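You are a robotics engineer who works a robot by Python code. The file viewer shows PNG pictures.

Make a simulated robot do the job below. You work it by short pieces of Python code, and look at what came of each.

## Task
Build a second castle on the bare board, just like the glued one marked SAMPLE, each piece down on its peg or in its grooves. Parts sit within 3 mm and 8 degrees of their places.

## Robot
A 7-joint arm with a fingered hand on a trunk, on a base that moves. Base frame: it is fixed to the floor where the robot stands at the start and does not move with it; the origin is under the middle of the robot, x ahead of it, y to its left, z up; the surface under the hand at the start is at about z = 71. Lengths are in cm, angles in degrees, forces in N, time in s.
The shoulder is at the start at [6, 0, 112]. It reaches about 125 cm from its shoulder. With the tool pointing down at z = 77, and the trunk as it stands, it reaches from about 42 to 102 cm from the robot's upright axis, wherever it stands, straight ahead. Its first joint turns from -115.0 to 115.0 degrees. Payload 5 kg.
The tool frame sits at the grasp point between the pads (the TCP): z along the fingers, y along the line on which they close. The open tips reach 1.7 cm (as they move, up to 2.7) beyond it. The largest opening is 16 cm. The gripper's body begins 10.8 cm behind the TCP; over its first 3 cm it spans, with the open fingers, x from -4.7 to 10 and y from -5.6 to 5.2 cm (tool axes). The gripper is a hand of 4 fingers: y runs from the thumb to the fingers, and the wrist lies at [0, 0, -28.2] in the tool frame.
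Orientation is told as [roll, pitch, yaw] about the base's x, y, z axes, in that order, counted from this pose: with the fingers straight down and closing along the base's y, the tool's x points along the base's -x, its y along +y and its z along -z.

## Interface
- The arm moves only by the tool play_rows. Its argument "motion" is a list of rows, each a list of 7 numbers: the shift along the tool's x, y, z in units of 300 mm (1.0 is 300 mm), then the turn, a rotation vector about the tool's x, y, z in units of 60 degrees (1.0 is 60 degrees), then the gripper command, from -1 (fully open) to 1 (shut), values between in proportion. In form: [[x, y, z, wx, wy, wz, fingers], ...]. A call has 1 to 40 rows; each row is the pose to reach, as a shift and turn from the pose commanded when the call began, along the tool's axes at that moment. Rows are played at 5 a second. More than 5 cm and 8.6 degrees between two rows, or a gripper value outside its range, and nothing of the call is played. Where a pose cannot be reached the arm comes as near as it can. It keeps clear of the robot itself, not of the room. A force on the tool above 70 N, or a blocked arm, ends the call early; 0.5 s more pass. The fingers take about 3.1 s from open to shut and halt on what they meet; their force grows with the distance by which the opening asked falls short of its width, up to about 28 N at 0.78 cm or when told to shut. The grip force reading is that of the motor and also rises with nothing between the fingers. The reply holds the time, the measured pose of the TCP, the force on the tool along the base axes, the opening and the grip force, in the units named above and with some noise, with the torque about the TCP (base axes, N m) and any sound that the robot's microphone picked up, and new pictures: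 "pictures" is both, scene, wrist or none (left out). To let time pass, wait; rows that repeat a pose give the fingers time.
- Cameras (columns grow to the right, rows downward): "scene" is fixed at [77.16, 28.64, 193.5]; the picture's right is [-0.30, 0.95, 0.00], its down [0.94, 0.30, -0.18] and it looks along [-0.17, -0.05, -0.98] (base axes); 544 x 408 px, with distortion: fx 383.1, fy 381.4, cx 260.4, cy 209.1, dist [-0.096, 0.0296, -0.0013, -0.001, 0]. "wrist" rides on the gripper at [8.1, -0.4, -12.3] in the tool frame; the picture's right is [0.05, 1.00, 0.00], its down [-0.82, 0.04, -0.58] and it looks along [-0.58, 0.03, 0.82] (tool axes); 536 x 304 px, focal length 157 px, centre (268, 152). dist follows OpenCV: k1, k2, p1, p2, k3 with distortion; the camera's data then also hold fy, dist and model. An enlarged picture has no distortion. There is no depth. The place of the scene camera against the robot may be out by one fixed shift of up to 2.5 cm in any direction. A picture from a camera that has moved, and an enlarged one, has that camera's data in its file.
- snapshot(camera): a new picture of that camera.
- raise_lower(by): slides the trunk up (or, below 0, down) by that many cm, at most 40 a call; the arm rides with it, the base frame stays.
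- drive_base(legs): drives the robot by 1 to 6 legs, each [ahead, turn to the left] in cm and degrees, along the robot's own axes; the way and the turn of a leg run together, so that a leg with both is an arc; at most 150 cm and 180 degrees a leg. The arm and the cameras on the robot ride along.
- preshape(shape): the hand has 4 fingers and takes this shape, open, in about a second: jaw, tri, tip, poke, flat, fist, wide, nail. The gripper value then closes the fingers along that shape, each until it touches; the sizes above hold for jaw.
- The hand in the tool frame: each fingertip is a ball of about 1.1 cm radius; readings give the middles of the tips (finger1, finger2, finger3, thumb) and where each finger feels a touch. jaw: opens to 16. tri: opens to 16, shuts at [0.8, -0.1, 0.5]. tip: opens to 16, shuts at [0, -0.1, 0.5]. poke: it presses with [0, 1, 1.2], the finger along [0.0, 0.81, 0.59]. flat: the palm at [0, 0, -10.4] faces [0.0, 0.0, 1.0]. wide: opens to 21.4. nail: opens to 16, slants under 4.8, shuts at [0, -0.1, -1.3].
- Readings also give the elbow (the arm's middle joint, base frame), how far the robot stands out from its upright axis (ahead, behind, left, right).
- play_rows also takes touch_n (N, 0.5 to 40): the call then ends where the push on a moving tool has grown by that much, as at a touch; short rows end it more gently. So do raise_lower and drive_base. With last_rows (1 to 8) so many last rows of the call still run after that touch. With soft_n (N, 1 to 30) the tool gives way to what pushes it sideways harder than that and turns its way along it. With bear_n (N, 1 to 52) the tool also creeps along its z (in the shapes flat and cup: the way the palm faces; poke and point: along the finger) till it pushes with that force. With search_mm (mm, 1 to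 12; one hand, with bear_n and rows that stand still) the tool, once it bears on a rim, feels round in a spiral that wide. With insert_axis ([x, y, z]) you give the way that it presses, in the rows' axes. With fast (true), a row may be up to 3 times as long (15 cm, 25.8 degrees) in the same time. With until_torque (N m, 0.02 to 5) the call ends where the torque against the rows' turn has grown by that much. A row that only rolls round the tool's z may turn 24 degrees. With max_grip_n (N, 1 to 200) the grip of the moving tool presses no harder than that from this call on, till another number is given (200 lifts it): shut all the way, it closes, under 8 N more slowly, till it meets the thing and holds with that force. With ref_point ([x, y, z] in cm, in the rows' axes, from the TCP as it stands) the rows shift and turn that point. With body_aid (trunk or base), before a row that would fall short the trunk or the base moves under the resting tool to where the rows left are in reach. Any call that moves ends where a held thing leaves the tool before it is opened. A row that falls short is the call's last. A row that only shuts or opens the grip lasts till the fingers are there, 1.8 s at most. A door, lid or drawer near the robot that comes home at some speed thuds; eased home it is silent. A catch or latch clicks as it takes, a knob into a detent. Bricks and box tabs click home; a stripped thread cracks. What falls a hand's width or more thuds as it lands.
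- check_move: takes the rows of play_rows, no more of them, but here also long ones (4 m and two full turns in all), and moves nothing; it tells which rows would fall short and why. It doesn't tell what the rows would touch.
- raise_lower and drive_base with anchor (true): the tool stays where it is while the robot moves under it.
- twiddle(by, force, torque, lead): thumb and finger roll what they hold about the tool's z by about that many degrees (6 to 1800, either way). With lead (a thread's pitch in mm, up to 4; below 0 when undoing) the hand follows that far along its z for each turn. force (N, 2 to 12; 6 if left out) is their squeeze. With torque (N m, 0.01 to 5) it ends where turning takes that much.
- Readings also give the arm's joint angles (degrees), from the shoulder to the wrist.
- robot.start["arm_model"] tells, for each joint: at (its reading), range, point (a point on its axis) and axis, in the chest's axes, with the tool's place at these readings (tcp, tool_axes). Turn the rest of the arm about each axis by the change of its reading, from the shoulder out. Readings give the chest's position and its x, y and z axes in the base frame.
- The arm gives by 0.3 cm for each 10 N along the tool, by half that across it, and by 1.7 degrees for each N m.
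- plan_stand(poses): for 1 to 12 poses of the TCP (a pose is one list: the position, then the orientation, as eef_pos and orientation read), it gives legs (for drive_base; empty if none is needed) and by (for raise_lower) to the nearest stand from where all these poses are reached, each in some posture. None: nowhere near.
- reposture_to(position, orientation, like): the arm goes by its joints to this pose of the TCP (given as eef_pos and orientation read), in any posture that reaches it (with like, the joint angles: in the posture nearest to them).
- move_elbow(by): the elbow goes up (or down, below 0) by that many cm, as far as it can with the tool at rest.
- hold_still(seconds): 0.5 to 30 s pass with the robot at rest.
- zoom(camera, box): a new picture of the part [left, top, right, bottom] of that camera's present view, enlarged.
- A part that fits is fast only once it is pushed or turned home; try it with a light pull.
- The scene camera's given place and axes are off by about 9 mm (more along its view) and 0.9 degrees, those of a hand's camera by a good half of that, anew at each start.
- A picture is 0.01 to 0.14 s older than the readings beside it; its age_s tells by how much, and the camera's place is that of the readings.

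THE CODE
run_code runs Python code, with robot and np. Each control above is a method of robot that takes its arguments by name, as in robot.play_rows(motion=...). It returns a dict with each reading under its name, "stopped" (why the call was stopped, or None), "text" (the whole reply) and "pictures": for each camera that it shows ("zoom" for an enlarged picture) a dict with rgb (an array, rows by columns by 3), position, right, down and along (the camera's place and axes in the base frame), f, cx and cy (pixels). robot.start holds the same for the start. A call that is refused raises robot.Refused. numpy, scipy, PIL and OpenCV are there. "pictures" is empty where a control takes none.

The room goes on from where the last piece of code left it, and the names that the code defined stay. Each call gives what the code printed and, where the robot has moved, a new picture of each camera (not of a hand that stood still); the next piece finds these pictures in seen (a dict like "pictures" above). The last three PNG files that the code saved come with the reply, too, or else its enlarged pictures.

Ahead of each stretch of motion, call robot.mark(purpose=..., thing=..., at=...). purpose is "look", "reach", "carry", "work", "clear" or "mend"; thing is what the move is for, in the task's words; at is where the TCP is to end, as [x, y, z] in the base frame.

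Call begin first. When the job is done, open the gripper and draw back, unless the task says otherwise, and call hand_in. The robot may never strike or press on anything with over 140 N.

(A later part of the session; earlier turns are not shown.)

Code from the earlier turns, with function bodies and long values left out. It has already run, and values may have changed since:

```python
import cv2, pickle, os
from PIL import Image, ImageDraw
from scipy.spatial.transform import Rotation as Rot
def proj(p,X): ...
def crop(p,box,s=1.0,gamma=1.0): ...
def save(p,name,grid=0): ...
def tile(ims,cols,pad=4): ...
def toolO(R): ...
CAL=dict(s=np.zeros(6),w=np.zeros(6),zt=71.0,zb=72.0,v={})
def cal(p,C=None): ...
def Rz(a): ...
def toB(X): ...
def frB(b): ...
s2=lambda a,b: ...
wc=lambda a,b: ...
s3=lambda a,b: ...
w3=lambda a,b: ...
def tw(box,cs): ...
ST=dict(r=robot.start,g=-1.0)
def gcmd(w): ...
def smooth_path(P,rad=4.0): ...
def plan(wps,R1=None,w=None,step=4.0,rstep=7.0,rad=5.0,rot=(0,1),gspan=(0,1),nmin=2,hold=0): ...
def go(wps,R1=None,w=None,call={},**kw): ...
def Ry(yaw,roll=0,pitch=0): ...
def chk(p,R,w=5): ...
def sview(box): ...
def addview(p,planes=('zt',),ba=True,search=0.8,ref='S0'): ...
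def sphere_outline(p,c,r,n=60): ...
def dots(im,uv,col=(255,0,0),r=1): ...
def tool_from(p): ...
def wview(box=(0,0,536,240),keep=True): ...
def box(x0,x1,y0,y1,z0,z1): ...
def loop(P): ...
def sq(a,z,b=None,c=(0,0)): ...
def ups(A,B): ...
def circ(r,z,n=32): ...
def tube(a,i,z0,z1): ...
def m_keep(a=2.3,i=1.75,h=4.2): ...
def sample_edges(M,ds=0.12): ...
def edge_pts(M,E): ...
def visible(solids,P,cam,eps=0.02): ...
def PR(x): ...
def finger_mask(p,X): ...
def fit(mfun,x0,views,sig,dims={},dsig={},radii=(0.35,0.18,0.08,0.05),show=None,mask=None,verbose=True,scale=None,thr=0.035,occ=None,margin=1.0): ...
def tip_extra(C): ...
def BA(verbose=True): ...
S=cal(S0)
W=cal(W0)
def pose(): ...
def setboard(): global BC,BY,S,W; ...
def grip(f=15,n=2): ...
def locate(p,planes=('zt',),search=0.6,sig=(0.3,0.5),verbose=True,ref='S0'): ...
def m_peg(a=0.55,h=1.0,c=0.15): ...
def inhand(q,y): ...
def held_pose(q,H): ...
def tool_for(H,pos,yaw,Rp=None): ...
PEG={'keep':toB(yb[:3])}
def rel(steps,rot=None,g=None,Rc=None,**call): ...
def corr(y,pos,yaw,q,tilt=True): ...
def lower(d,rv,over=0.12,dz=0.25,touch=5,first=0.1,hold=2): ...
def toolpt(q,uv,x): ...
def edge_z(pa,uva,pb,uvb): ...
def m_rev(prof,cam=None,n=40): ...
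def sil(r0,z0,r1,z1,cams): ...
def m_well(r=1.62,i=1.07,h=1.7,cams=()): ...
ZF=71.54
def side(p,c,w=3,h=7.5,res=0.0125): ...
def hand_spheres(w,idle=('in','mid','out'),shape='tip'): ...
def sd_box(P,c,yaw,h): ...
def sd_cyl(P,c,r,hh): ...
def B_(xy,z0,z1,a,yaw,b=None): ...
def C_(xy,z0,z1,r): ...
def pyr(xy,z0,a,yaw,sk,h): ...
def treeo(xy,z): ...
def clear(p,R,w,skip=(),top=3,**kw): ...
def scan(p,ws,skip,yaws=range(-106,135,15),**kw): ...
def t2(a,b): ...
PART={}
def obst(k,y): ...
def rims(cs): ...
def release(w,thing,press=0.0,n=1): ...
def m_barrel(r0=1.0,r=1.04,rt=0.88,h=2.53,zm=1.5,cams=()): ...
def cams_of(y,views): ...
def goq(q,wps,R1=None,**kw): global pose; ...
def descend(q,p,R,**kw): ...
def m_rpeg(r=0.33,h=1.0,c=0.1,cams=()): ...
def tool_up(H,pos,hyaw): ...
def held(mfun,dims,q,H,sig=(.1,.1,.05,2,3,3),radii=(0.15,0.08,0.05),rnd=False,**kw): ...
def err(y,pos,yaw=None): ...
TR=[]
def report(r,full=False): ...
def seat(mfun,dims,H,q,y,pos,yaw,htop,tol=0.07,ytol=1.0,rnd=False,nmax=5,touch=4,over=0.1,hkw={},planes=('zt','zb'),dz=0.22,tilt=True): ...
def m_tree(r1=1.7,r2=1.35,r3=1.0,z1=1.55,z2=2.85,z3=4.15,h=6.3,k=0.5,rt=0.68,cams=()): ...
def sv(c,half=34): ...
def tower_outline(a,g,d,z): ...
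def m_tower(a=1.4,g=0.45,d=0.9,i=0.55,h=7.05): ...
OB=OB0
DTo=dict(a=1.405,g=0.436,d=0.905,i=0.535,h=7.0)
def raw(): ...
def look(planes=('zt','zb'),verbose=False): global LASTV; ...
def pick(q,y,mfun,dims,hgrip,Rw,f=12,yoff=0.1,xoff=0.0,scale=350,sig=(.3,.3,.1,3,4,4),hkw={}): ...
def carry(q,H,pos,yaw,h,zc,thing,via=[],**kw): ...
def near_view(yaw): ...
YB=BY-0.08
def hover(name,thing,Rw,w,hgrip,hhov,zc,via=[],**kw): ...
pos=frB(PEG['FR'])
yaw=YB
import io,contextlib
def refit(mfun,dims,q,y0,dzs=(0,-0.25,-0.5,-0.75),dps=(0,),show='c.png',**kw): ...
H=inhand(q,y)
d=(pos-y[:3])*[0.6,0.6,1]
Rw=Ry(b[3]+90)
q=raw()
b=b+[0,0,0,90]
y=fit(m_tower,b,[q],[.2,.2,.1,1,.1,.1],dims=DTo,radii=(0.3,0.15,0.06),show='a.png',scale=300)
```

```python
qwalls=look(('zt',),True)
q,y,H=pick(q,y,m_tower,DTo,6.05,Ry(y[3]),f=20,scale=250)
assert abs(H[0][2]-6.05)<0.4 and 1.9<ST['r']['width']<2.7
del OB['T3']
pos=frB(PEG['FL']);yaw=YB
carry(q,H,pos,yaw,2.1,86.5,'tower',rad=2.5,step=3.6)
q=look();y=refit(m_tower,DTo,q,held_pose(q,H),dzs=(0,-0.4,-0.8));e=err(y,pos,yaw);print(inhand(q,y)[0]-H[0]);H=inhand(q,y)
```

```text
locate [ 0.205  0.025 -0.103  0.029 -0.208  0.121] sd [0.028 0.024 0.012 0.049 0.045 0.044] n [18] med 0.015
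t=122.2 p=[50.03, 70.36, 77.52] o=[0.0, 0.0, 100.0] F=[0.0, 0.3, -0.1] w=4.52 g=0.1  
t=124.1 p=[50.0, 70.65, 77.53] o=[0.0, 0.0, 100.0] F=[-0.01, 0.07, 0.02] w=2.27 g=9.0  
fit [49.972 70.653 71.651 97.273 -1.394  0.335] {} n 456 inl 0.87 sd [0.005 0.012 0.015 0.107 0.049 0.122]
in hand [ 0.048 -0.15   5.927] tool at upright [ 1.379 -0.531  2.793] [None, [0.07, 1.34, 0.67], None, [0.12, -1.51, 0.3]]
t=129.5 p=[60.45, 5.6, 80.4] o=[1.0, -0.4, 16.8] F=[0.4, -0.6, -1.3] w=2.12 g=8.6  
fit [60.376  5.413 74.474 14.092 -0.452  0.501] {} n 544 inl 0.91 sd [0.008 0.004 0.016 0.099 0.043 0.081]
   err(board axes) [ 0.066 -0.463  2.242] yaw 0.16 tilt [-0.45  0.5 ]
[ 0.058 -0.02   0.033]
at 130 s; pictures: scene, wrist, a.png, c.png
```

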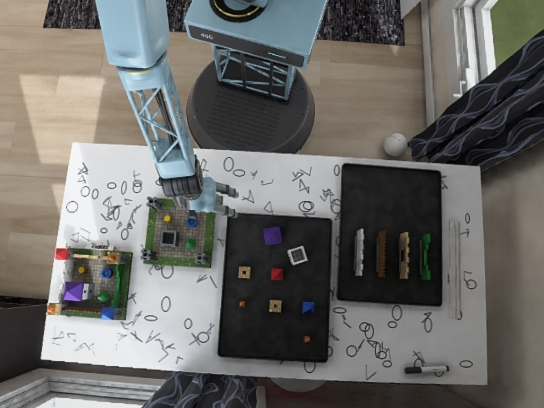

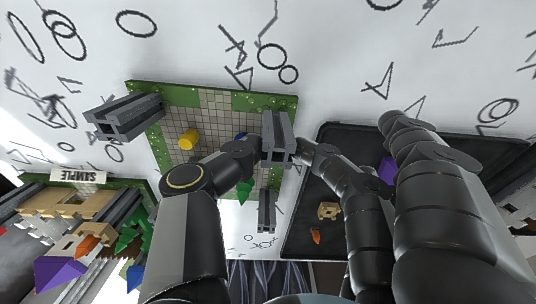

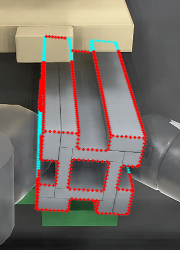

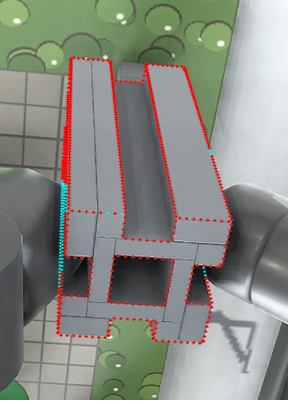

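```python
q,y,H=seat(m_tower,DTo,H,q,y,pos,yaw,1.2,tol=0.09,ytol=0.8,touch=3,hkw=dict(sig=(.2,.2,.2,2,3,3),radii=(0.22,0.1,0.05)))
y=held(m_tower,DTo,q,H,show='c.png',scale=250,margin=1.5)
for t in TR[-4:]: print(t[0].round(2),(t[1]-t[0]).round(2),(t[3]-t[2]).round(1))
```

```text
t=130.4 p=[60.3, 6.12, 79.86] o=[1.5, -0.9, 16.9] F=[-0.9, 0.6, -1.0] w=2.12 g=9.0  
   err(board axes) [0.019 0.002 1.592] yaw 0.24 tilt [0.33 0.02]
t=132.9 p=[60.36, 6.02, 78.13] o=[1.5, -0.8, 16.9] F=[-0.8, -0.7, 1.2] w=2.12 g=9.2 STOP stopped in row 10: the force on the tool changed by as much as was ask 
   err(board axes) [ 0.066  0.044 -0.036] yaw 0.14 tilt [-0.2   0.14]
fit [60.254  5.905 72.193 14.052 -0.204  0.15 ] {} n 542 inl 0.89 sd [0.008 0.004 0.015 0.102 0.042 0.079]
[-0.16 -0.04  0.03] [-0.02  0.04 -0.01] [ 0.5 -0.3  0.3  0.7  0.3 -0.9  0. ]
[ 0.   -0.04 -1.32] [-0.03  0.03  0.05] [-0.2  1.1 -0.3 -0.1 -0.3 -0.9  0.3]
[-0.22  0.37 -0.73] [ 0.03 -0.01  0.08] [-0.1  0.6  0.   0.4 -0.1 -1.4  0.2]
[-0.01 -0.   -1.69] [0.05 0.09 0.05] [-1.4  1.7 -1.6 -0.2  0.3 -1.7 -0.3]
at 133 s; pictures: scene, wrist, c.png
```

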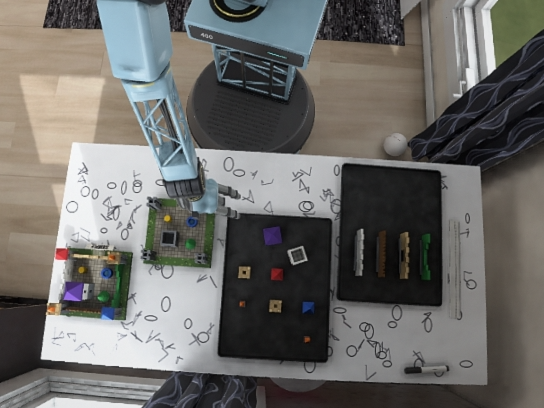

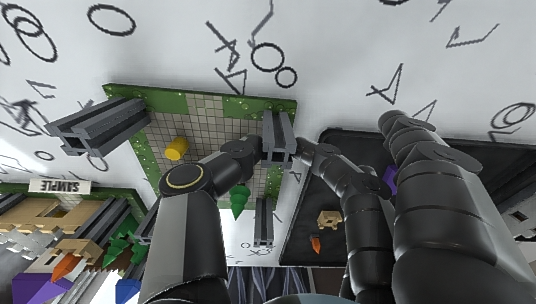

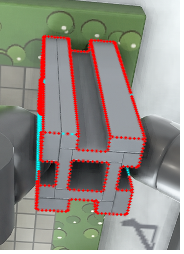

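```python
OB['twFL']=obst('T',np.r_[pos,YB])
def wall_from(outline,holes,boxes,t):
    E=[]
    for poly in [outline]+holes:
        A=[(x,-t,z) for x,z in poly];B=[(x,t,z) for x,z in poly];E+=loop(A)+loop(B)+ups(A,B)
    return dict(solids=[box(x0,x1,-t,t,z0,z1) for x0,x1,z0,z1 in boxes],edges=E)
def merl(L,h,mh,mp,mw):
    o=[(L,h)];bx=[]
    for c in(1.5*mp,0.5*mp,-0.5*mp,-1.5*mp):
        o+=[(c+mw,h),(c+mw,h+mh),(c-mw,h+mh),(c-mw,h)];bx.append((c-mw,c+mw,h-0.1,h+mh))
    return o+[(-L,h)],bx
def m_white(L=7.06,t=0.39,h=4.55,mh=0.8,mp=3.0,mw=0.8,wx=2.95,ww=0.8,z0=1.9,z1=3.3):
    o,bx=merl(L,h,mh,mp,mw)
    return wall_from([(-L,0),(L,0)]+o,[[(s*wx-ww,z0),(s*wx+ww,z0),(s*wx+ww,z1),(s*wx-ww,z1)] for s in(-1,1)],bx+[(-L,L,0,z0),(-L,L,z1,h),(-L,-wx-ww,0,h),(-wx+ww,wx-ww,0,h),(wx+ww,L,0,h)],t)
def m_tan(L=7.06,t=0.39,h=4.55,mh=0.8,mp=3.0,mw=0.8,gw=1.87,gh=3.35):
    o,bx=merl(L,h,mh,mp,mw)
    return wall_from([(-L,0),(-gw,0),(-gw,gh),(gw,gh),(gw,0),(L,0)]+o,[],bx+[(-L,-gw,0,h),(gw,L,0,h),(-L,L,gh,h)],t)
def m_green(L=7.06,t=0.39,h=4.55,x1=4.3,x2=2.62,h1=3.3,h2=2.1):
    return wall_from([(-L,0),(L,0),(L,h),(x1,h),(x1,h1),(x2,h1),(x2,h2),(-x2,h2),(-x2,h1),(-x1,h1),(-x1,h),(-L,h)],[],[(-L,L,0,h2),(x2,L,0,h1),(-L,-x2,0,h1),(x1,L,0,h),(-L,-x1,0,h)],t)
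def m_brown(L=7.06,t=0.39,h=4.55,sh=0.8,sp=1.12,n=10):
    M=wall_from([(-L,0),(L,0),(L,h),(-L,h)],[],[(-L,L,0,h)],t)
    for k in range(n):
        c=(k-(n-1)/2)*sp;b=sq(sp/2,h,t,(c,0));ap=(c,0,h+sh)
        M['solids'].append(np.array(b+[ap]));M['edges']+=ups(b,[ap]*4)
    return M
def gdef(f): 
    import inspect;return {k:v.default for k,v in inspect.signature(f).parameters.items()}
WM=dict(wwhite=m_white,wtan=m_tan,wgreen=m_green,wbrown=m_brown);WD={}
rails=lambda k:[box(-5.4,5.4,s*0.45,s*1.0,0,1.2)@Rz(PART[k][3]).T+PART[k][:3] for s in(-1,1)]
for k,ds,vs in(('wtan',dict(L=.05,t=.03,h=.1,mh=.1,mp=.1,mw=.1,gw=.1,gh=.1),[S,W,qwalls]),('wwhite',dict(L=.05,t=.03,h=.1,mh=.1,mp=.1,mw=.1,wx=.1,ww=.1,z0=.2,z1=.2),[S,W]),('wgreen',dict(L=.05,t=.03,h=.1,x1=.1,x2=.1,h1=.1,h2=.1),[S,W,qwalls]),('wbrown',dict(L=.05,t=.03,h=.1,sh=.1,sp=.03),[S,W,qwalls])):
    yy=fit(WM[k],PART[k],vs,[.1,.1,.01,.5,.5,.01],dims=gdef(WM[k]),dsig=ds,radii=(0.15,0.08,0.05),occ=rails(k),show='a.png' if k=='wtan' else None,scale=520,margin=0.6)
    WD[k]={**gdef(WM[k]),**dict(zip(ds,yy[6:]))};PART[k]=yy[:4].copy();OB[k]=obst(k,PART[k])
ims=[]
for k,v in(('wbrown',qwalls),('wtan',W),('wbrown',W)):
    for s in(-1,1):
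        X=PART[k][:3]+Rz(PART[k][3])@[s*7.05,-0.39,0.3];u=proj(v,X);r=1.1*v['f']/((X-v['position'])@v['along'])
        ims.append(crop(v,[u[0]-r,u[1]-r,u[0]+r,u[1]+r],110/r,0.6)['rgb'])
save(tile(ims,6),'b.png')
```

```text
fit [56.304 68.927 71.56  13.086  0.486 -0.004] {'L': 7.074, 't': 0.4, 'h': 4.605, 'mh': 0.768, 'mp': 3.002, 'mw': 0.793, 'gw': 1.9, 'gh': 3.392} n 1621 inl 0.67 sd [0.002 0.005 0.009 0.019 0.065 0.01 ]
fit [59.491 55.221 71.547 13.041 -0.23  -0.002] {'L': 7.075, 't': 0.394, 'h': 4.587, 'mh': 0.772, 'mp': 3.007, 'mw': 0.795, 'wx': 3.005, 'ww': 0.815, 'z0': 1.979, 'z1': 3.37} n 919 inl 0.78 sd [0.002 0.006 0.01  0.022 0.083 0.01 ]
fit [54.721 75.746 71.548 13.086  0.35   0.001] {'L': 7.072, 't': 0.405, 'h': 4.592, 'x1': 4.206, 'x2': 2.504, 'h1': 3.288, 'h2': 1.992} n 1074 inl 0.75 sd [0.002 0.006 0.008 0.024 0.112 0.01 ]
fit [57.895 62.036 71.551 13.167 -0.269  0.002] {'L': 7.069, 't': 0.379, 'h': 4.655, 'sh': 0.695, 'sp': 1.119} n 1412 inl 0.60 sd [0.002 0.003 0.009 0.015 0.033 0.01 ]
at 133 s; pictures: a.png, b.png
```

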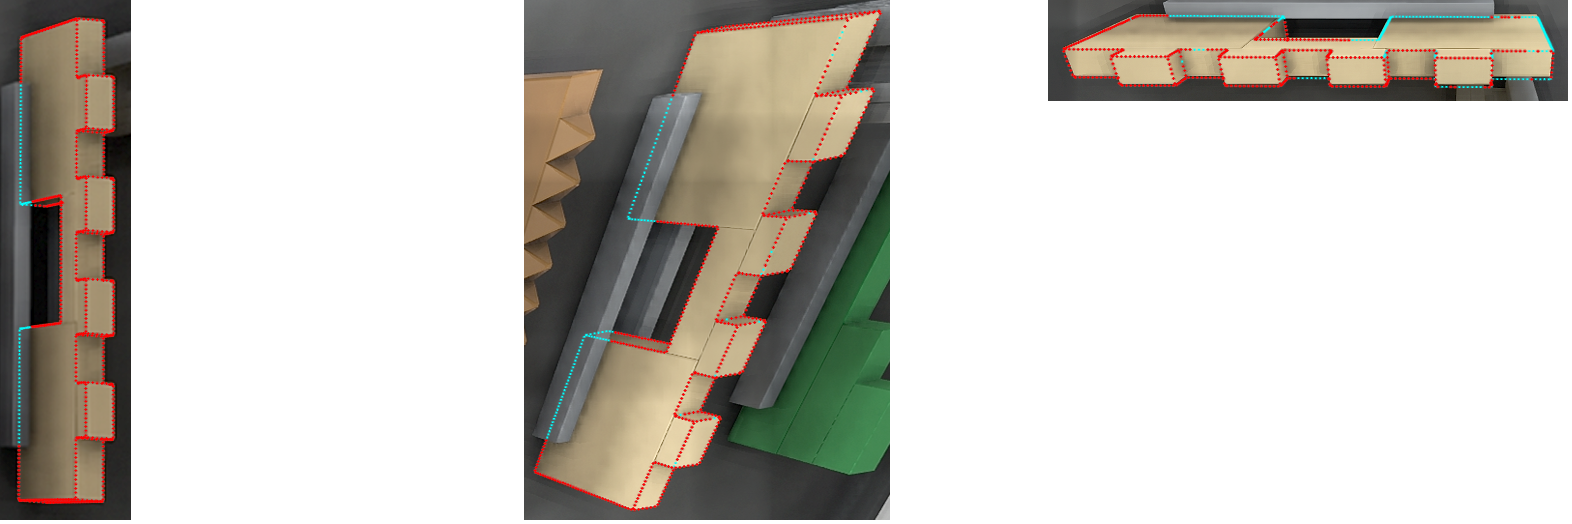

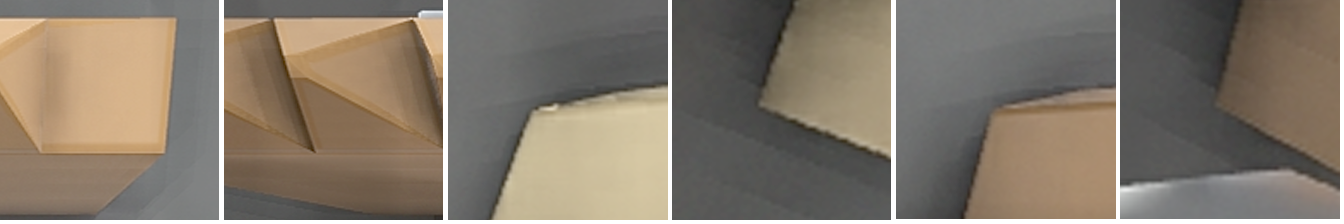

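```python
for k in WD: WD[k].update(L=7.073,t=0.398,h=4.6)
WD['wbrown']['sh']=0.77
b=PART['wtan'];Rw=Ry(b[3],3.0,0)
print(clear(pose()[0],pose()[1],16,('twFL',),shape='jaw'))
print(clear(b[:3]+[0,0,4.45],Rw,3.0,('wtan',),shape='jaw'))
for nm,c,yw_,sk in(('gate',[-8.02,0,4.45],-76,()),('brown',[8.02,1.5,4.35],-76,()),('white',[-1.5,-8.05,4.45],-166,())):
    print(nm,clear(frB(c),Ry(yw_,3,0),0.4,sk,shape='jaw'),clear(frB(c),Ry(yw_,3,0),2.0,sk,shape='jaw'))
robot.mark(purpose='clear',thing='tower',at=(pose()[0]+[0,0,5]).tolist())
report(robot.preshape(shape='jaw'));ST['g']=-1.0
hover('wtan','tan gate wall',Rw,3.0,4.45,8.3,84.5,gspan=(0.1,0.8))
print(ST['r']['fingertips'])
q=raw2=cal(wview((120,0,440,215),keep=False))
y=fit(m_tan,b,[q],[.2,.2,.1,.5,.5,.1],dims=WD['wtan'],radii=(0.3,0.15,0.06),occ=rails('wtan'),show='a.png',scale=800,margin=1.5);print(y[:4]-b)
TW={}
for k in('FR','FL','BL','BR'):
    s=sv(frB(PEG[k])+[0,0,4]);TW[k]=fit(m_tower,np.r_[frB(PEG[k]),YB],[s],[.05,.05,.005,2,.05,.05],dims=DTo,radii=(0.12,0.06,0.04),verbose=False);err(TW[k],frB(PEG[k]),YB)
```

```text
[(3.16, 'barrel'), (4.16, 'twFR'), (4.37, 'rim1')]
[(1.28, 'wbrown'), (1.58, 'wgreen'), (1.94, 'rails')]
gate [(1.15, 'barrel'), (1.66, 'well'), (2.48, 'twFL')] [(0.74, 'barrel'), (1.28, 'well'), (2.57, 'twFL')]
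brown [(0.78, 'tree'), (0.82, 'keep'), (0.97, 'twBL')] [(0.47, 'keep'), (0.47, 'tree'), (1.1, 'twBL')]
white [(0.8, 'keep'), (1.04, 'twFR'), (1.62, 'barrel')] [(0.43, 'keep'), (1.12, 'barrel'), (1.16, 'twFR')]
t=133.8 p=[60.37, 6.04, 78.1] o=[1.5, -0.8, 16.9] F=[-0.2, 0.0, 0.3] w=15.97 g=0.1  
t=138.6 p=[56.31, 68.99, 79.61] o=[2.8, 0.2, 13.0] F=[-0.1, -0.9, 1.1] w=3.1 g=0.1  
[[3.0, 2.44, 0.68], [-0.01, 2.59, 0.59], [-2.98, 2.5, 0.7], [0.08, -2.83, 0.3]]
fit [56.307 68.787 71.652 13.019 -0.215 -0.019] {} n 480 inl 0.85 sd [0.009 0.006 0.014 0.026 0.067 0.071]
[ 0.003 -0.139  0.093 -0.068]
   err(board axes) [-0.04  -0.041 -0.001] yaw -0.55 tilt [0.01 0.02]
   err(board axes) [ 0.035  0.033 -0.   ] yaw 0.10 tilt [-0.  0.]
   err(board axes) [-0.046  0.024  0.   ] yaw -0.17 tilt [-0.01 -0.02]
   err(board axes) [ 0.02  -0.026 -0.   ] yaw 0.40 tilt [-0.   -0.02]
at 139 s; pictures: scene, wrist, a.png
```

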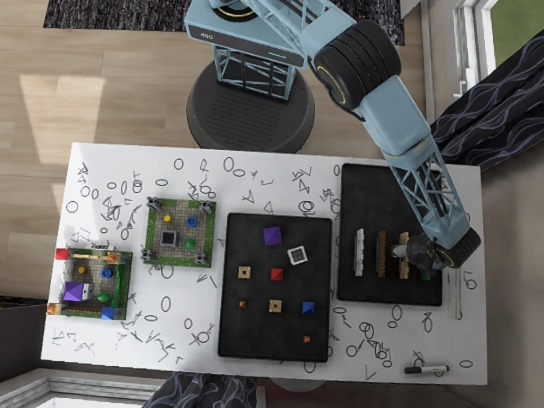

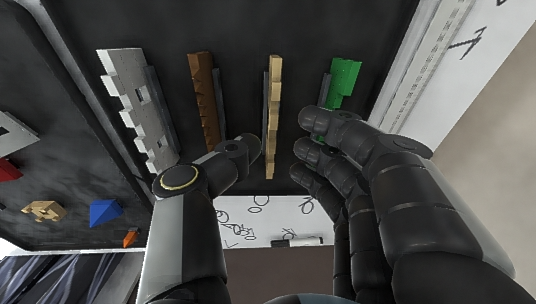

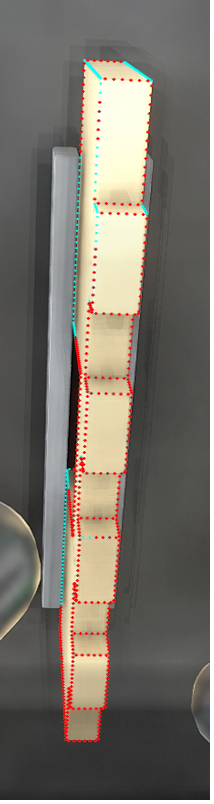

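```python
def raw(): return cal(wview((120,0,440,215),keep=False))
def finger_mask(p,X):
    ok=np.ones(len(X),bool)
    if 'tips' not in p: return ok
    for k,t in enumerate(p['tips']):
        sg=-1 if k==3 else 1;lean=(2.4 if k==3 else 4.5) if abs(t[1])<6 else 0
        for s in np.linspace(0,1,7):
            c=p['tcp']+p['R']@(t+s*np.array([0,sg*lean,-4.5]))
            d=X-p['position'];L=np.linalg.norm(d,axis=1);u=d/L[:,None];a=u@(c-p['position'])
            dist=np.linalg.norm(c-p['position']-a[:,None]*u,axis=1)
            ok&=~((dist<(1.3 if k==3 else 1.1)+0.3*s)&(a<L+0.3))
    return ok
q,y,H=pick(q,y,m_tan,WD['wtan'],4.5,Ry(y[3],3.0,0),f=20,yoff=0.1,scale=800,sig=(.3,.3,.1,1,2,1),hkw=dict(occ=rails('wtan')))
print(ST['r']['fingertips'])
```

```text
t=139.8 p=[56.4, 68.87, 76.15] o=[2.8, 0.1, 13.0] F=[-0.3, 0.4, -0.7] w=3.1 g=0.0  
t=141.7 p=[56.41, 68.86, 76.1] o=[2.8, 0.1, 13.1] F=[-0.15, 0.1, 0.2] w=0.46 g=20.5  
fit [56.347 68.754 71.624 12.64  -4.076 -0.137] {} n 441 inl 0.91 sd [0.008 0.006 0.01  0.022 0.061 0.079]
in hand [ 0.034 -0.423  4.461] tool at upright [ 6.866 -0.007  0.475] [[2.94, 0.46, 0.46], [0.03, 0.35, 0.58], [-2.97, 0.47, 0.52], [-0.01, -0.44, 0.49]]
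[[3.05, 1.31, 0.55], [0.05, 1.23, 0.59], [-3.08, 1.19, 0.65], [0.01, -1.33, 0.44]]
at 142 s; pictures: scene, wrist, a.png
```

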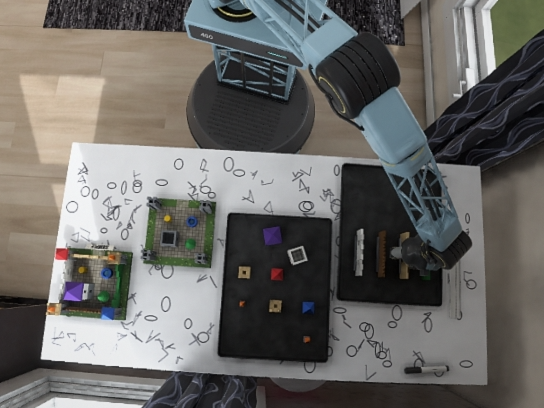

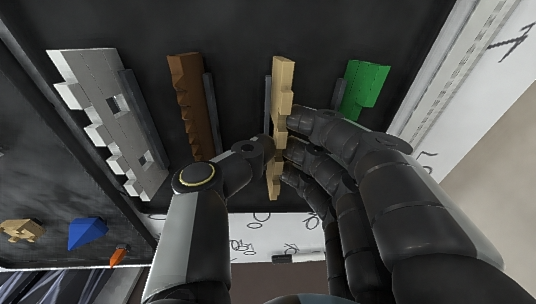

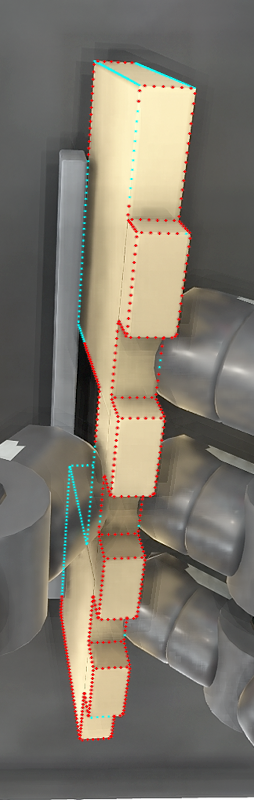

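```python
def wsol(mfun,dims,y):
    R=PR(y[:6]);return [s@R.T+y[:3] for s in mfun(**dims)['solids']]
def groove(k,dirv):
    y=TW[k];R=PR(y[:6]);j=max(((R@a)@dirv,i) for i,a in enumerate(np.array([[1,0,0],[0,1,0],[-1,0,0],[0,-1,0.]])))[1]
    return y[:3]+R@(np.array([[1,0,0],[0,1,0],[-1,0,0],[0,-1,0.]])[j]*0.905+[0,0,7.0])
def wframe(kA,kB):
    u=frB(PEG[kB])-frB(PEG[kA]);u/=np.linalg.norm(u);F=np.array([u,np.cross([0,0,1],u),[0,0,1]]).T
    return F,groove(kA,u),groove(kB,-u)
def wends(y,L=7.073):
    R=PR(y[:6]);return y[:3]-R[:,0]*L,y[:3]+R[:,0]*L
def wstate(y,kA,kB,pr=True):
    F,GA,GB=wframe(kA,kB);A,B=wends(y);eA=(A-GA)@F;eB=(B-GB)@F;eB[0]*=-1
    if pr: print('   A gap,side,up',eA.round(3),' B',eB.round(3),' roll %.2f pitch %.2f'%(y[4],y[5]))
    return eA,eB
def wtarget(kA,kB,gapA,zA,pitch,vA=0,vB=0):
    F,GA,GB=wframe(kA,kB);A=GA+F@[gapA,vA,zA];d=GB+F@[0,vB,0]-A;yaw=np.degrees(np.arctan2(d[1],d[0]))
    Rp=Rot.from_euler('xyz',[0,-pitch,yaw],degrees=True).as_matrix();return A+Rp[:,0]*7.073,Rp
def wmeasure(name,kA,kB,H,show=None,wide=False,towers=True):
    q=look();mf,dm=WM[name],WD[name]
    occ=sum([wsol(m_tower,DTo,TW[k]) for k in(kA,kB)],[])
    y=fit(mf,held_pose(q,H),[q],(.2,.2,.2,1,3,1),dims=dm,radii=(0.35,0.2,0.1,0.05) if wide else (0.12,0.06,0.04),occ=occ,verbose=wide,show='t0.png' if show else None,scale=700,margin=1.0)
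    if towers:
        for i,k in enumerate((kA,kB)):
            TW[k]=fit(m_tower,TW[k],[q],[.015,.015,.005,1,.5,.5],dims=DTo,radii=(0.15,0.07,0.04),occ=wsol(mf,dm,y),verbose=False,show='t%d.png'%(i+1) if show else None,scale=340,margin=0.5)
        print('   tower tilts',TW[kA][4:6].round(2),TW[kB][4:6].round(2))
    if show:
        ims=[np.array(Image.open('t%d.png'%i)) for i in range(3 if towers else 1)]
        for i in range(len(ims)): os.remove('t%d.png'%i)
        if towers:
            t=tile(ims[1:],1);o=np.full((max(t.shape[0],ims[0].shape[0]),t.shape[1]+ims[0].shape[1]+4,3),255,np.uint8);o[:ims[0].shape[0],:ims[0].shape[1]]=ims[0];o[:t.shape[0],-t.shape[1]:]=t
        else: o=ims[0]
        save(o,show)
    H2=inhand(q,y);print('   slip in hand',(H2[0]-H[0]).round(2),Rot.from_matrix(H2[1]@H[1].T).as_rotvec(degrees=True).round(2))
    wstate(y,kA,kB);return q,y,H2
def wcarry(q,y,H,kA,kB,thing,zc=87,via=[],**kw):
    c,Rp=wtarget(kA,kB,0.18,0.9,2.0);tgt,Rt=tool_for(H,c,0,Rp)
    robot.mark(purpose='carry',thing=thing,at=(tgt-[0,0,8.15]).tolist())
    up=PR(y[:6])[:,2];p0=q['tcp']
    goq(q,[p0+up*3.5,(p0[0]+up[0]*4,p0[1]+up[1]*4,zc)]+via+[(tgt[0],tgt[1],zc+0.3),tgt],Rt,**dict(dict(rot=(0.13,0.92),rad=3,step=3.6,hold=1),**kw))
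kA,kB,name='FL','FR','wtan'
c,Rp=wtarget(kA,kB,0.04,-7.0,0);t_,R_=tool_for(H,c,0,Rp);print(toolO(R_),clear(t_,R_,2.0,(),shape='jaw'),chk(t_,R_)[:25])
wcarry(q,y,H,kA,kB,'tan gate wall');del OB['wtan']
q,y,H=wmeasure(name,kA,kB,H,show='a.png',wide=True)
```

```text
[  6.866  -0.007 -75.856] [(0.92, 'barrel'), (1.48, 'well'), (2.57, 'twFL')] every row is in reach
fin
t=147.9 p=[62.38, -2.09, 84.47] o=[6.9, -1.6, -75.8] F=[0.2, 0.0, -0.8] w=0.4 g=19.9  
fit [ 62.328  -2.145  79.887 -76.097   0.466  -1.964] {} n 495 inl 0.89 sd [0.005 0.009 0.01  0.023 0.045 0.076]
   tower tilts [ 0.   -0.02] [0.08 0.08]
   slip in hand [-0.03  0.03  0.01] [-0.45 -0.18 -0.22]
   A gap,side,up [0.329 0.109 0.414]  B [-0.153  0.158  0.897]  roll 0.47 pitch -1.96
at 148 s; pictures: scene, wrist, a.png
```

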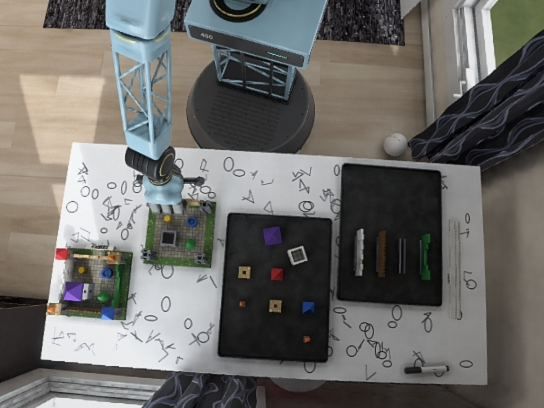

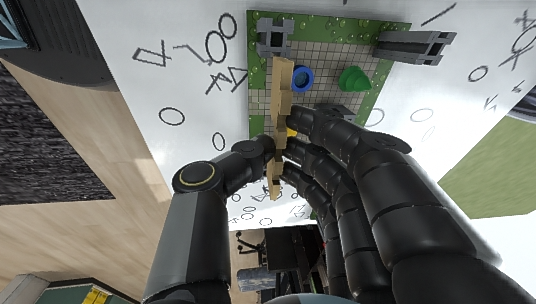

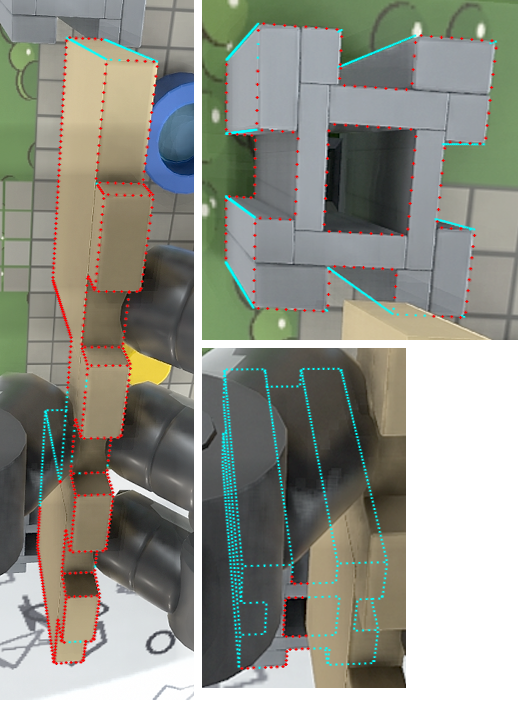

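```python
def wshift(q,kA,kB,duvz,rot=None,touch=3,n=2,hold=1):
    F,_,_=wframe(kA,kB);d=F@np.asarray(duvz,float);p0=q['tcp']
    st=[d*(k+1)/n for k in range(n)]+[d]*hold
    return rel(st,rot,Rc=q['R'],touch_n=touch)
eA,eB=wstate(y,kA,kB)
wshift(q,kA,kB,[0.22-eA[0],-(0.75*eA[1]+0.25*eB[1]),0.14-eA[2]])
q,y,H=wmeasure(name,kA,kB,H,show='a.png')
```

```text
A gap,side,up [0.329 0.109 0.414]  B [-0.153  0.158  0.897]  roll 0.47 pitch -1.96
t=148.7 p=[62.05, -1.9, 84.2] o=[6.9, -1.6, -75.8] F=[0.1, -0.3, -0.9] w=0.4 g=20.2  
   tower tilts [-0.   -0.01] [0.08 0.12]
   slip in hand [-0. -0.  0.] [ 0.02 -0.01  0.  ]
   A gap,side,up [ 0.235 -0.056  0.235]  B [-0.061 -0.005  0.719]  roll 0.45 pitch -1.96
at 149 s; pictures: scene, wrist, a.png
```

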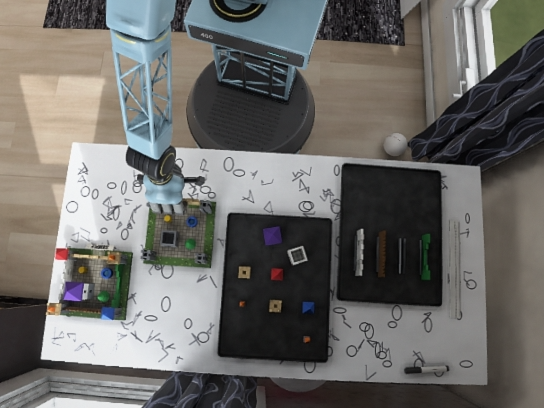

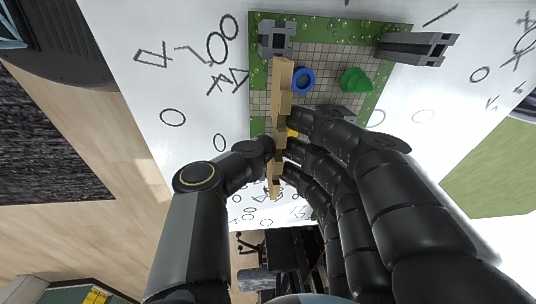

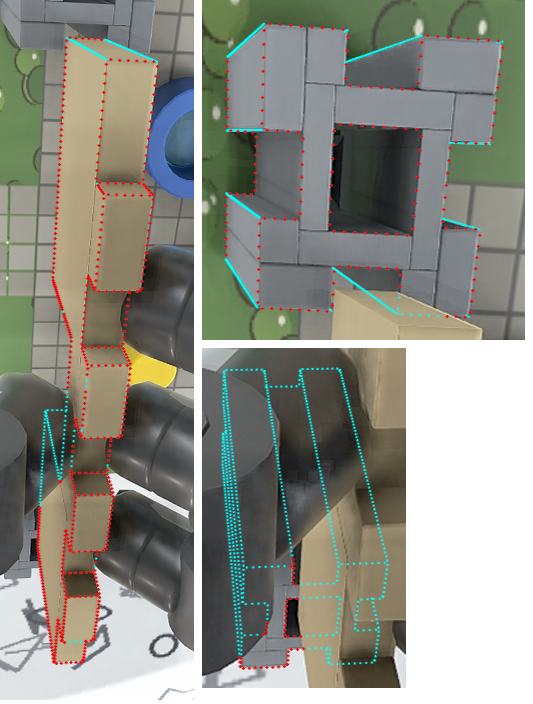

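```python
eA,eB=wstate(y,kA,kB,False)
wshift(q,kA,kB,[0,-0.75*eA[1],0.08-eA[2]],n=1)
q,y,H=wmeasure(name,kA,kB,H,show='a.png');eA,eB=wstate(y,kA,kB,False)
if abs(eA[1])<0.045:
    wshift(q,kA,kB,[0,0,-0.25-eA[2]],n=2)
    q,y,H=wmeasure(name,kA,kB,H,show='a.png')
```

```text
t=149.3 p=[62.03, -1.94, 84.06] o=[6.9, -1.5, -75.8] F=[-0.3, -0.8, -0.4] w=0.4 g=20.1  
   tower tilts [-0.01 -0.01] [0.11 0.12]
   slip in hand [0. 0. 0.] [-0.01  0.02  0.  ]
   A gap,side,up [ 0.219 -0.039  0.084]  B [-0.047  0.012  0.559]  roll 0.44 pitch -1.93
t=150.1 p=[62.09, -2.03, 83.76] o=[6.9, -1.5, -75.8] F=[0.0, 0.2, -1.1] w=0.39 g=20.5  
   tower tilts [-0.03 -0.02] [0.14 0.09]
   slip in hand [-0.  0.  0.] [-0.2 -0.1  0.3]
   A gap,side,up [ 0.207  0.002 -0.228]  B [-0.032 -0.021  0.262]  roll 0.66 pitch -1.99
at 150 s; pictures: scene, wrist, a.png
```

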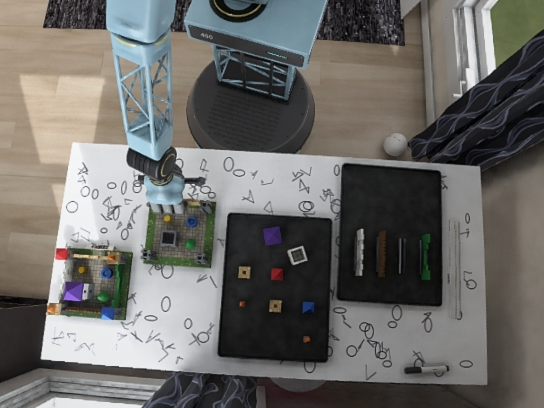

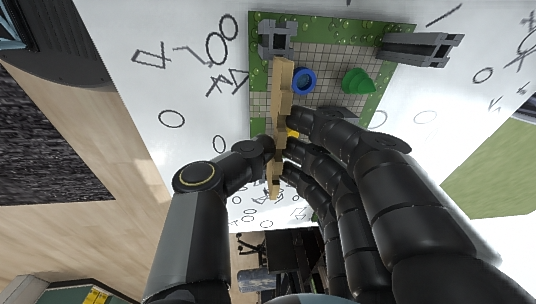

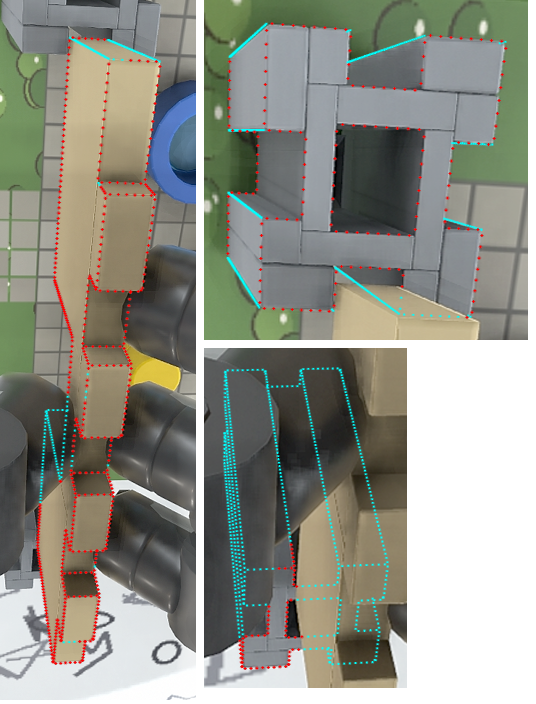

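```python
eA,eB=wstate(y,kA,kB,False)
wshift(q,kA,kB,[-(0.12-eB[0]),-0.75*eB[1],0.1-eB[2]],n=1)
q,y,H=wmeasure(name,kA,kB,H,show='a.png');eA,eB=wstate(y,kA,kB,False)
if abs(eB[1])<0.04 and eB[0]>0.04:
    wshift(q,kA,kB,[0,0,-0.3-eB[2]],n=2)
    q,y,H=wmeasure(name,kA,kB,H,show='a.png')
```

```text
t=150.7 p=[62.02, -1.85, 83.63] o=[6.9, -1.5, -75.9] F=[-0.4, -0.7, -0.2] w=0.39 g=20.0  
   tower tilts [-0.02 -0.01] [0.18 0.11]
   slip in hand [-0.  0.  0.] [-0.01 -0.04  0.01]
   A gap,side,up [ 0.098  0.016 -0.375]  B [ 0.078 -0.013  0.123]  roll 0.67 pitch -2.03
t=151.5 p=[62.18, -1.87, 83.17] o=[6.8, -1.6, -75.8] F=[-0.2, -0.4, -1.3] w=0.39 g=19.4  
   tower tilts [-0.05  0.  ] [0.21 0.09]
   slip in hand [ 0.  0. -0.] [-0.01 -0.   -0.  ]
   A gap,side,up [ 0.101  0.037 -0.785]  B [ 0.077  0.005 -0.285]  roll 0.68 pitch -2.04
at 152 s; pictures: scene, wrist, a.png
```

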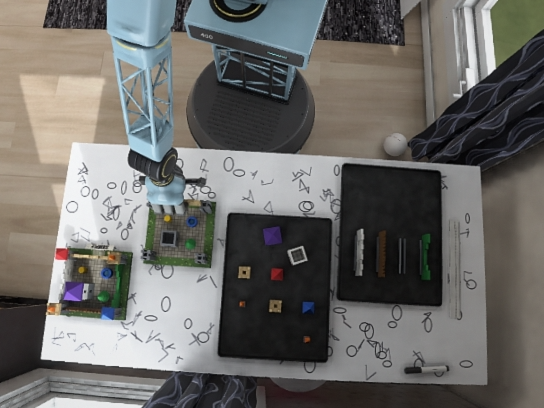

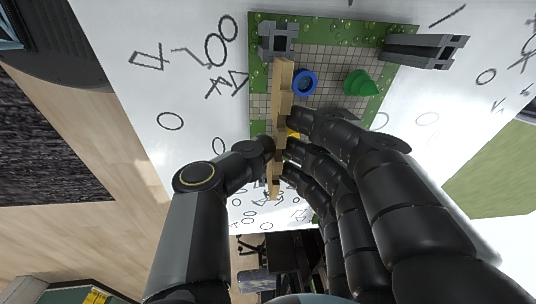

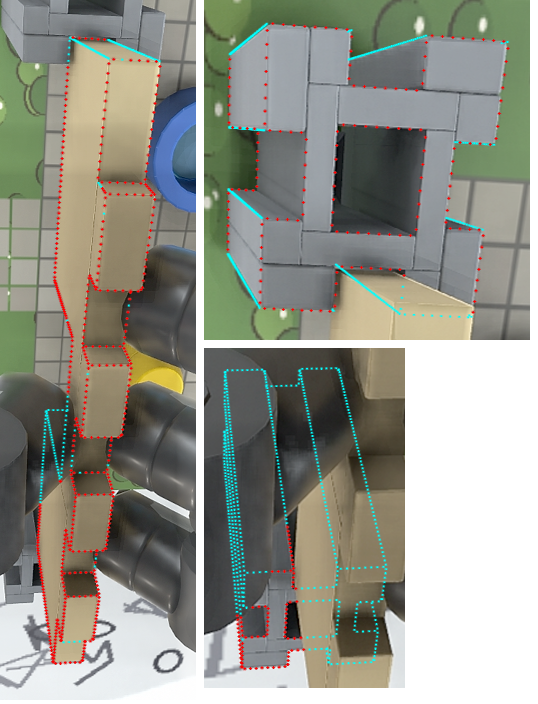

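```python
def wglide(q,y,H,kA,kB,zend,touch=6,dz=0.45,gain=1.0,slow=0.0):
    F,GA,GB=wframe(kA,kB)
    yaw=np.degrees(np.arctan2((GB-GA)[1],(GB-GA)[0]));mid=(GA+GB)/2
    D=y[2]-(CAL['zb']+zend);zs=list(np.linspace(0,D-slow,max(2,int(np.ceil((D-slow)/dz)))+1)[1:])
    if slow: zs+=list(np.linspace(D-slow,D,int(np.ceil(slow/0.18))+1)[1:])
    dR=Rot.from_matrix(Rz(yaw)@PR(y[:6]).T).as_rotvec()
    if np.degrees(np.linalg.norm(dR))<0.5: dR*=0
    rows=[]
    for k,z in enumerate(zs):
        s=min(1,(k+1)/3);Rk=Rot.from_rotvec(dR*s*gain).as_matrix()
        c=y[:3]+np.r_[(mid-y[:3])[:2]*s*gain,-z];p=c-Rk@(y[:3]-q['tcp'])
        rows.append(np.r_[q['R'].T@(p-q['tcp'])/30,q['R'].T@np.degrees(dR*s*gain)/60,ST['g']].tolist())
    return report(robot.play_rows(motion=rows+[rows[-1]],pictures='none',touch_n=touch))
wglide(q,y,H,kA,kB,2.5,gain=0.9)
q,y,H=wmeasure(name,kA,kB,H,show='a.png')
```

```text
t=153.7 p=[62.17, -2.03, 79.25] o=[6.3, 0.1, -75.7] F=[0.5, -0.6, -0.7] w=0.4 g=19.8  
   tower tilts [ 0.05 -0.06] [ 0.27 -0.03]
   slip in hand [-0.  0. -0.] [-0.18 -0.   -0.13]
   A gap,side,up [ 0.13   0.041 -4.585]  B [ 0.029 -0.002 -4.522]  roll 0.26 pitch -0.28
at 154 s; pictures: scene, wrist, a.png
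```

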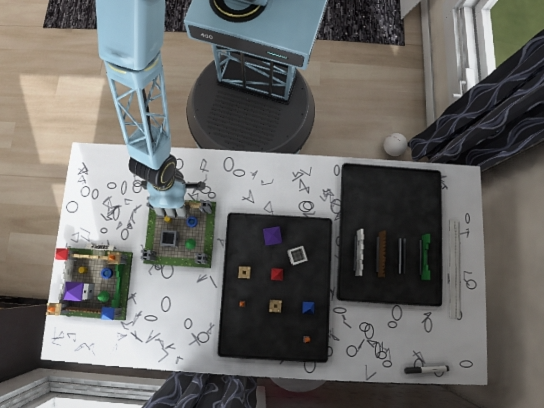

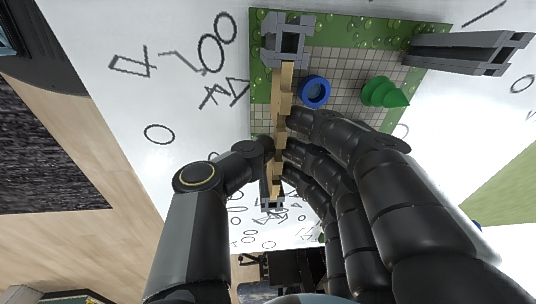

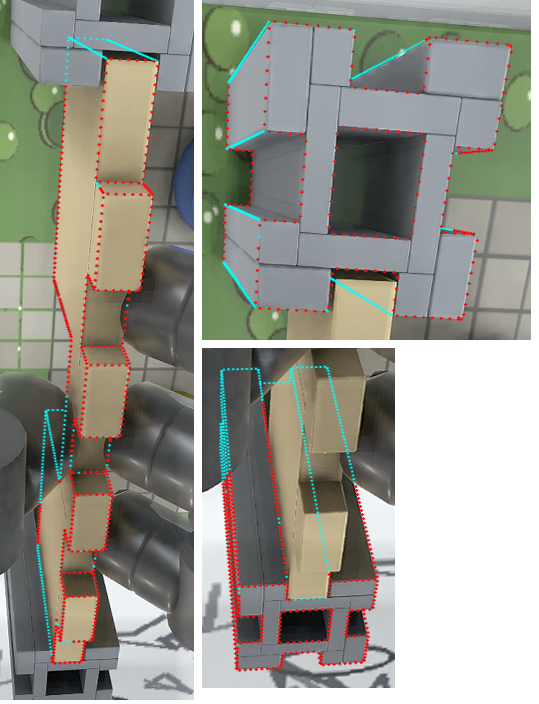

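```python
wglide(q,y,H,kA,kB,-0.12,gain=0.7,slow=0.6,touch=5)
q,y,H=wmeasure(name,kA,kB,H,show='a.png',towers=False);print(y[2]-CAL['zb'])
```

```text
t=155.9 p=[62.03, -2.04, 76.85] o=[6.4, 0.1, -75.7] F=[1.0, 0.7, 2.5] w=0.4 g=20.4  
   slip in hand [ 0.01  0.02 -0.01] [-0.3   0.08 -0.03]
   A gap,side,up [ 0.066 -0.011 -6.993]  B [ 0.093 -0.045 -6.949]  roll 0.60 pitch -0.20
0.025643472626200037
at 156 s; pictures: scene, wrist, a.png
```

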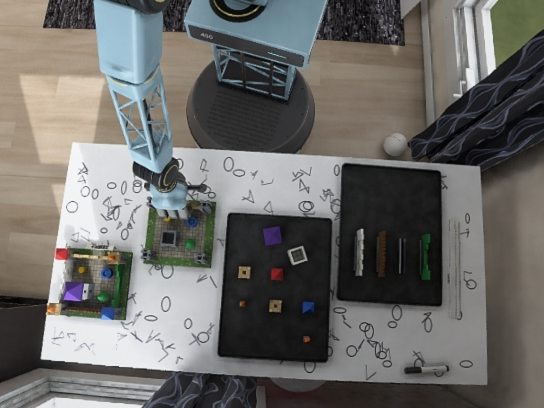

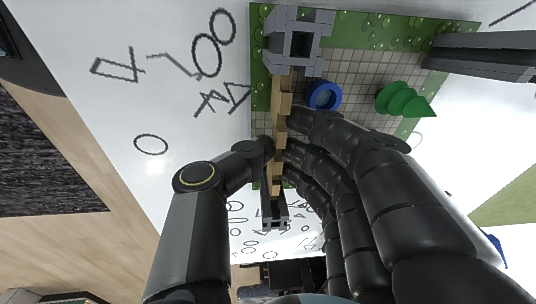

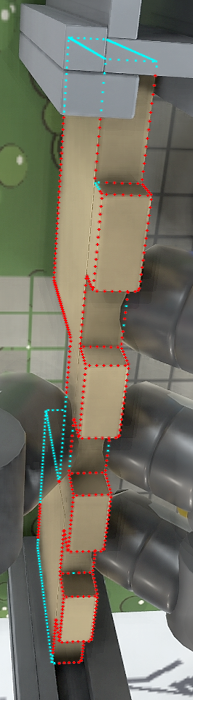

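```python
OB['gate']=obst('wtan',np.r_[frB([-8.03,0,0]),YB+90])
release(2.2,'tan gate wall')
def wpick(name,thing,hyaw_add,u,hg,roll=4.0,pitch=0.0,zc=84.5,w=3.0,**kw):
    b=PART[name].copy();b[3]+=hyaw_add;Rw=Ry(b[3],roll,pitch);g=b[:3]+Rz(b[3])[:,0]*u
    print(clear(g+[0,0,hg],Rw,w,(name,),shape='jaw'))
    p0=pose()[0];robot.mark(purpose='reach',thing=thing,at=(g+[0,0,hg]).tolist())
    go([(p0[0],p0[1],zc),(g[0],g[1],zc-1),(g[0],g[1],ZF+8.0)],Rw,w=w,rot=(0.1,0.92),gspan=(0.2,0.6),rad=3,hold=1,**kw)
    q=raw();y=fit(WM[name],b,[q],[.2,.2,.1,.5,.5,.1],dims=WD[name],radii=(0.3,0.15,0.06),occ=rails(name),show='b.png',scale=500,margin=1.0);print(y[:4]-b)
    return q,y
def wgrip(name,q,y,u,hg,roll=4.0,pitch=0.0,f=20):
    return pick(q,y,WM[name],WD[name],hg,Ry(y[3],roll,pitch),f=f,yoff=-0.05,xoff=-u,scale=600,sig=(.3,.3,.1,1,3,1),hkw=dict(occ=rails(name)))
name='wbrown'
q,y=wpick(name,'brown palisade wall',0,-1.5,4.35)
for k in('FR','FL','BL','BR'):
    s=sv(frB(PEG[k])+[0,0,4]);TW[k]=fit(m_tower,np.r_[frB(PEG[k]),YB],[s],[.05,.05,.005,2,.05,.05],dims=DTo,radii=(0.12,0.06,0.04),verbose=False);err(TW[k],frB(PEG[k]),YB)
```

```text
t=157.3 p=[62.12, -1.93, 76.62] o=[6.4, 0.1, -75.9] F=[0.22, 0.02, 1.03] w=2.25 g=0.1  
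[(1.06, 'wwhite'), (1.83, 'rails'), (7.93, 'wgreen')]
t=162.2 p=[56.4, 61.82, 79.58] o=[4.2, 0.3, 13.3] F=[-0.4, -0.4, -0.3] w=2.91 g=0.1  
fit [57.808 62.048 71.657 12.734 -0.01   0.075] {} n 399 inl 0.58 sd [0.013 0.01  0.023 0.04  0.126 0.083]
[-0.088  0.012  0.106 -0.432]
   err(board axes) [-0.039 -0.03  -0.001] yaw 0.46 tilt [0.   0.03]
   err(board axes) [-0.017 -0.003 -0.   ] yaw -1.11 tilt [-0.01 -0.  ]
   err(board axes) [-0.046  0.024 -0.   ] yaw -0.19 tilt [-0.02 -0.02]
   err(board axes) [ 0.02  -0.023 -0.   ] yaw 0.44 tilt [ 0.01 -0.02]
at 162 s; pictures: scene, wrist, b.png
```

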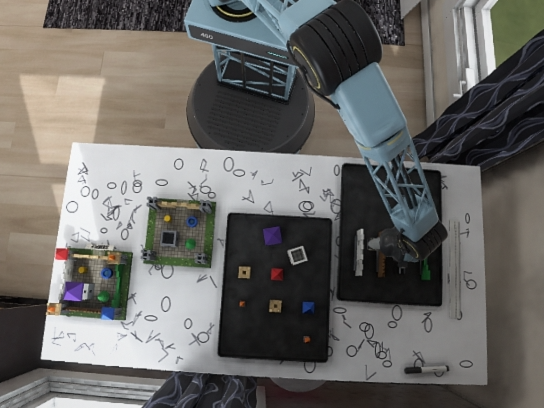

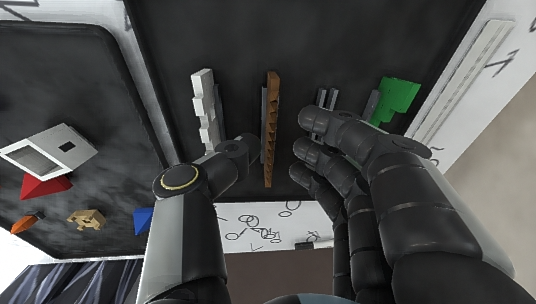

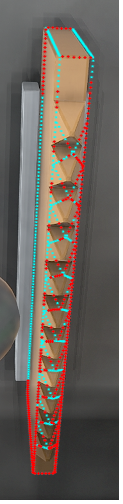

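```python
def best_fit(mfun,dims,q,starts,sig,radii=(0.15,0.08,0.04),show=None,scale=800,dsig={},**kw):
    best=None
    for ys in starts:
        b_=io.StringIO()
        with contextlib.redirect_stdout(b_): yy=fit(mfun,ys,[q],sig,dims=dims,radii=radii,**kw)
        s=b_.getvalue();sc=int(s.split(' n ')[1].split()[0])*float(s.split('inl ')[1].split()[0])
        if best is None or sc>best[0]: best=(sc,yy)
    return fit(mfun,best[1],[q],sig,dims=dims,dsig=dsig,radii=(0.08,0.05,0.04),show=show,scale=scale,margin=0.6,**kw)
b=np.r_[PART[name],0,0];Rb=Rz(b[3])
starts=[b+np.r_[Rb@[du,dv,0.1],0,0,0] for du in(-0.15,0,0.15) for dv in(-0.3,-0.15,0,0.15)]
y=best_fit(m_brown,WD[name],q,starts,[.2,.2,.1,.5,.5,.1],show='a.png',scale=1000,occ=rails(name),dsig=dict(sh=.1,sp=.02));print(y[:4]-b[:4])
```

```text
fit [57.821 62.168 71.302 13.256  0.401  0.013] {'sh': 0.873, 'sp': 1.118} n 415 inl 0.81 sd [0.01  0.005 0.027 0.029 0.048 0.083]
[-0.074  0.132 -0.249  0.089]
at 162 s; pictures: a.png
```

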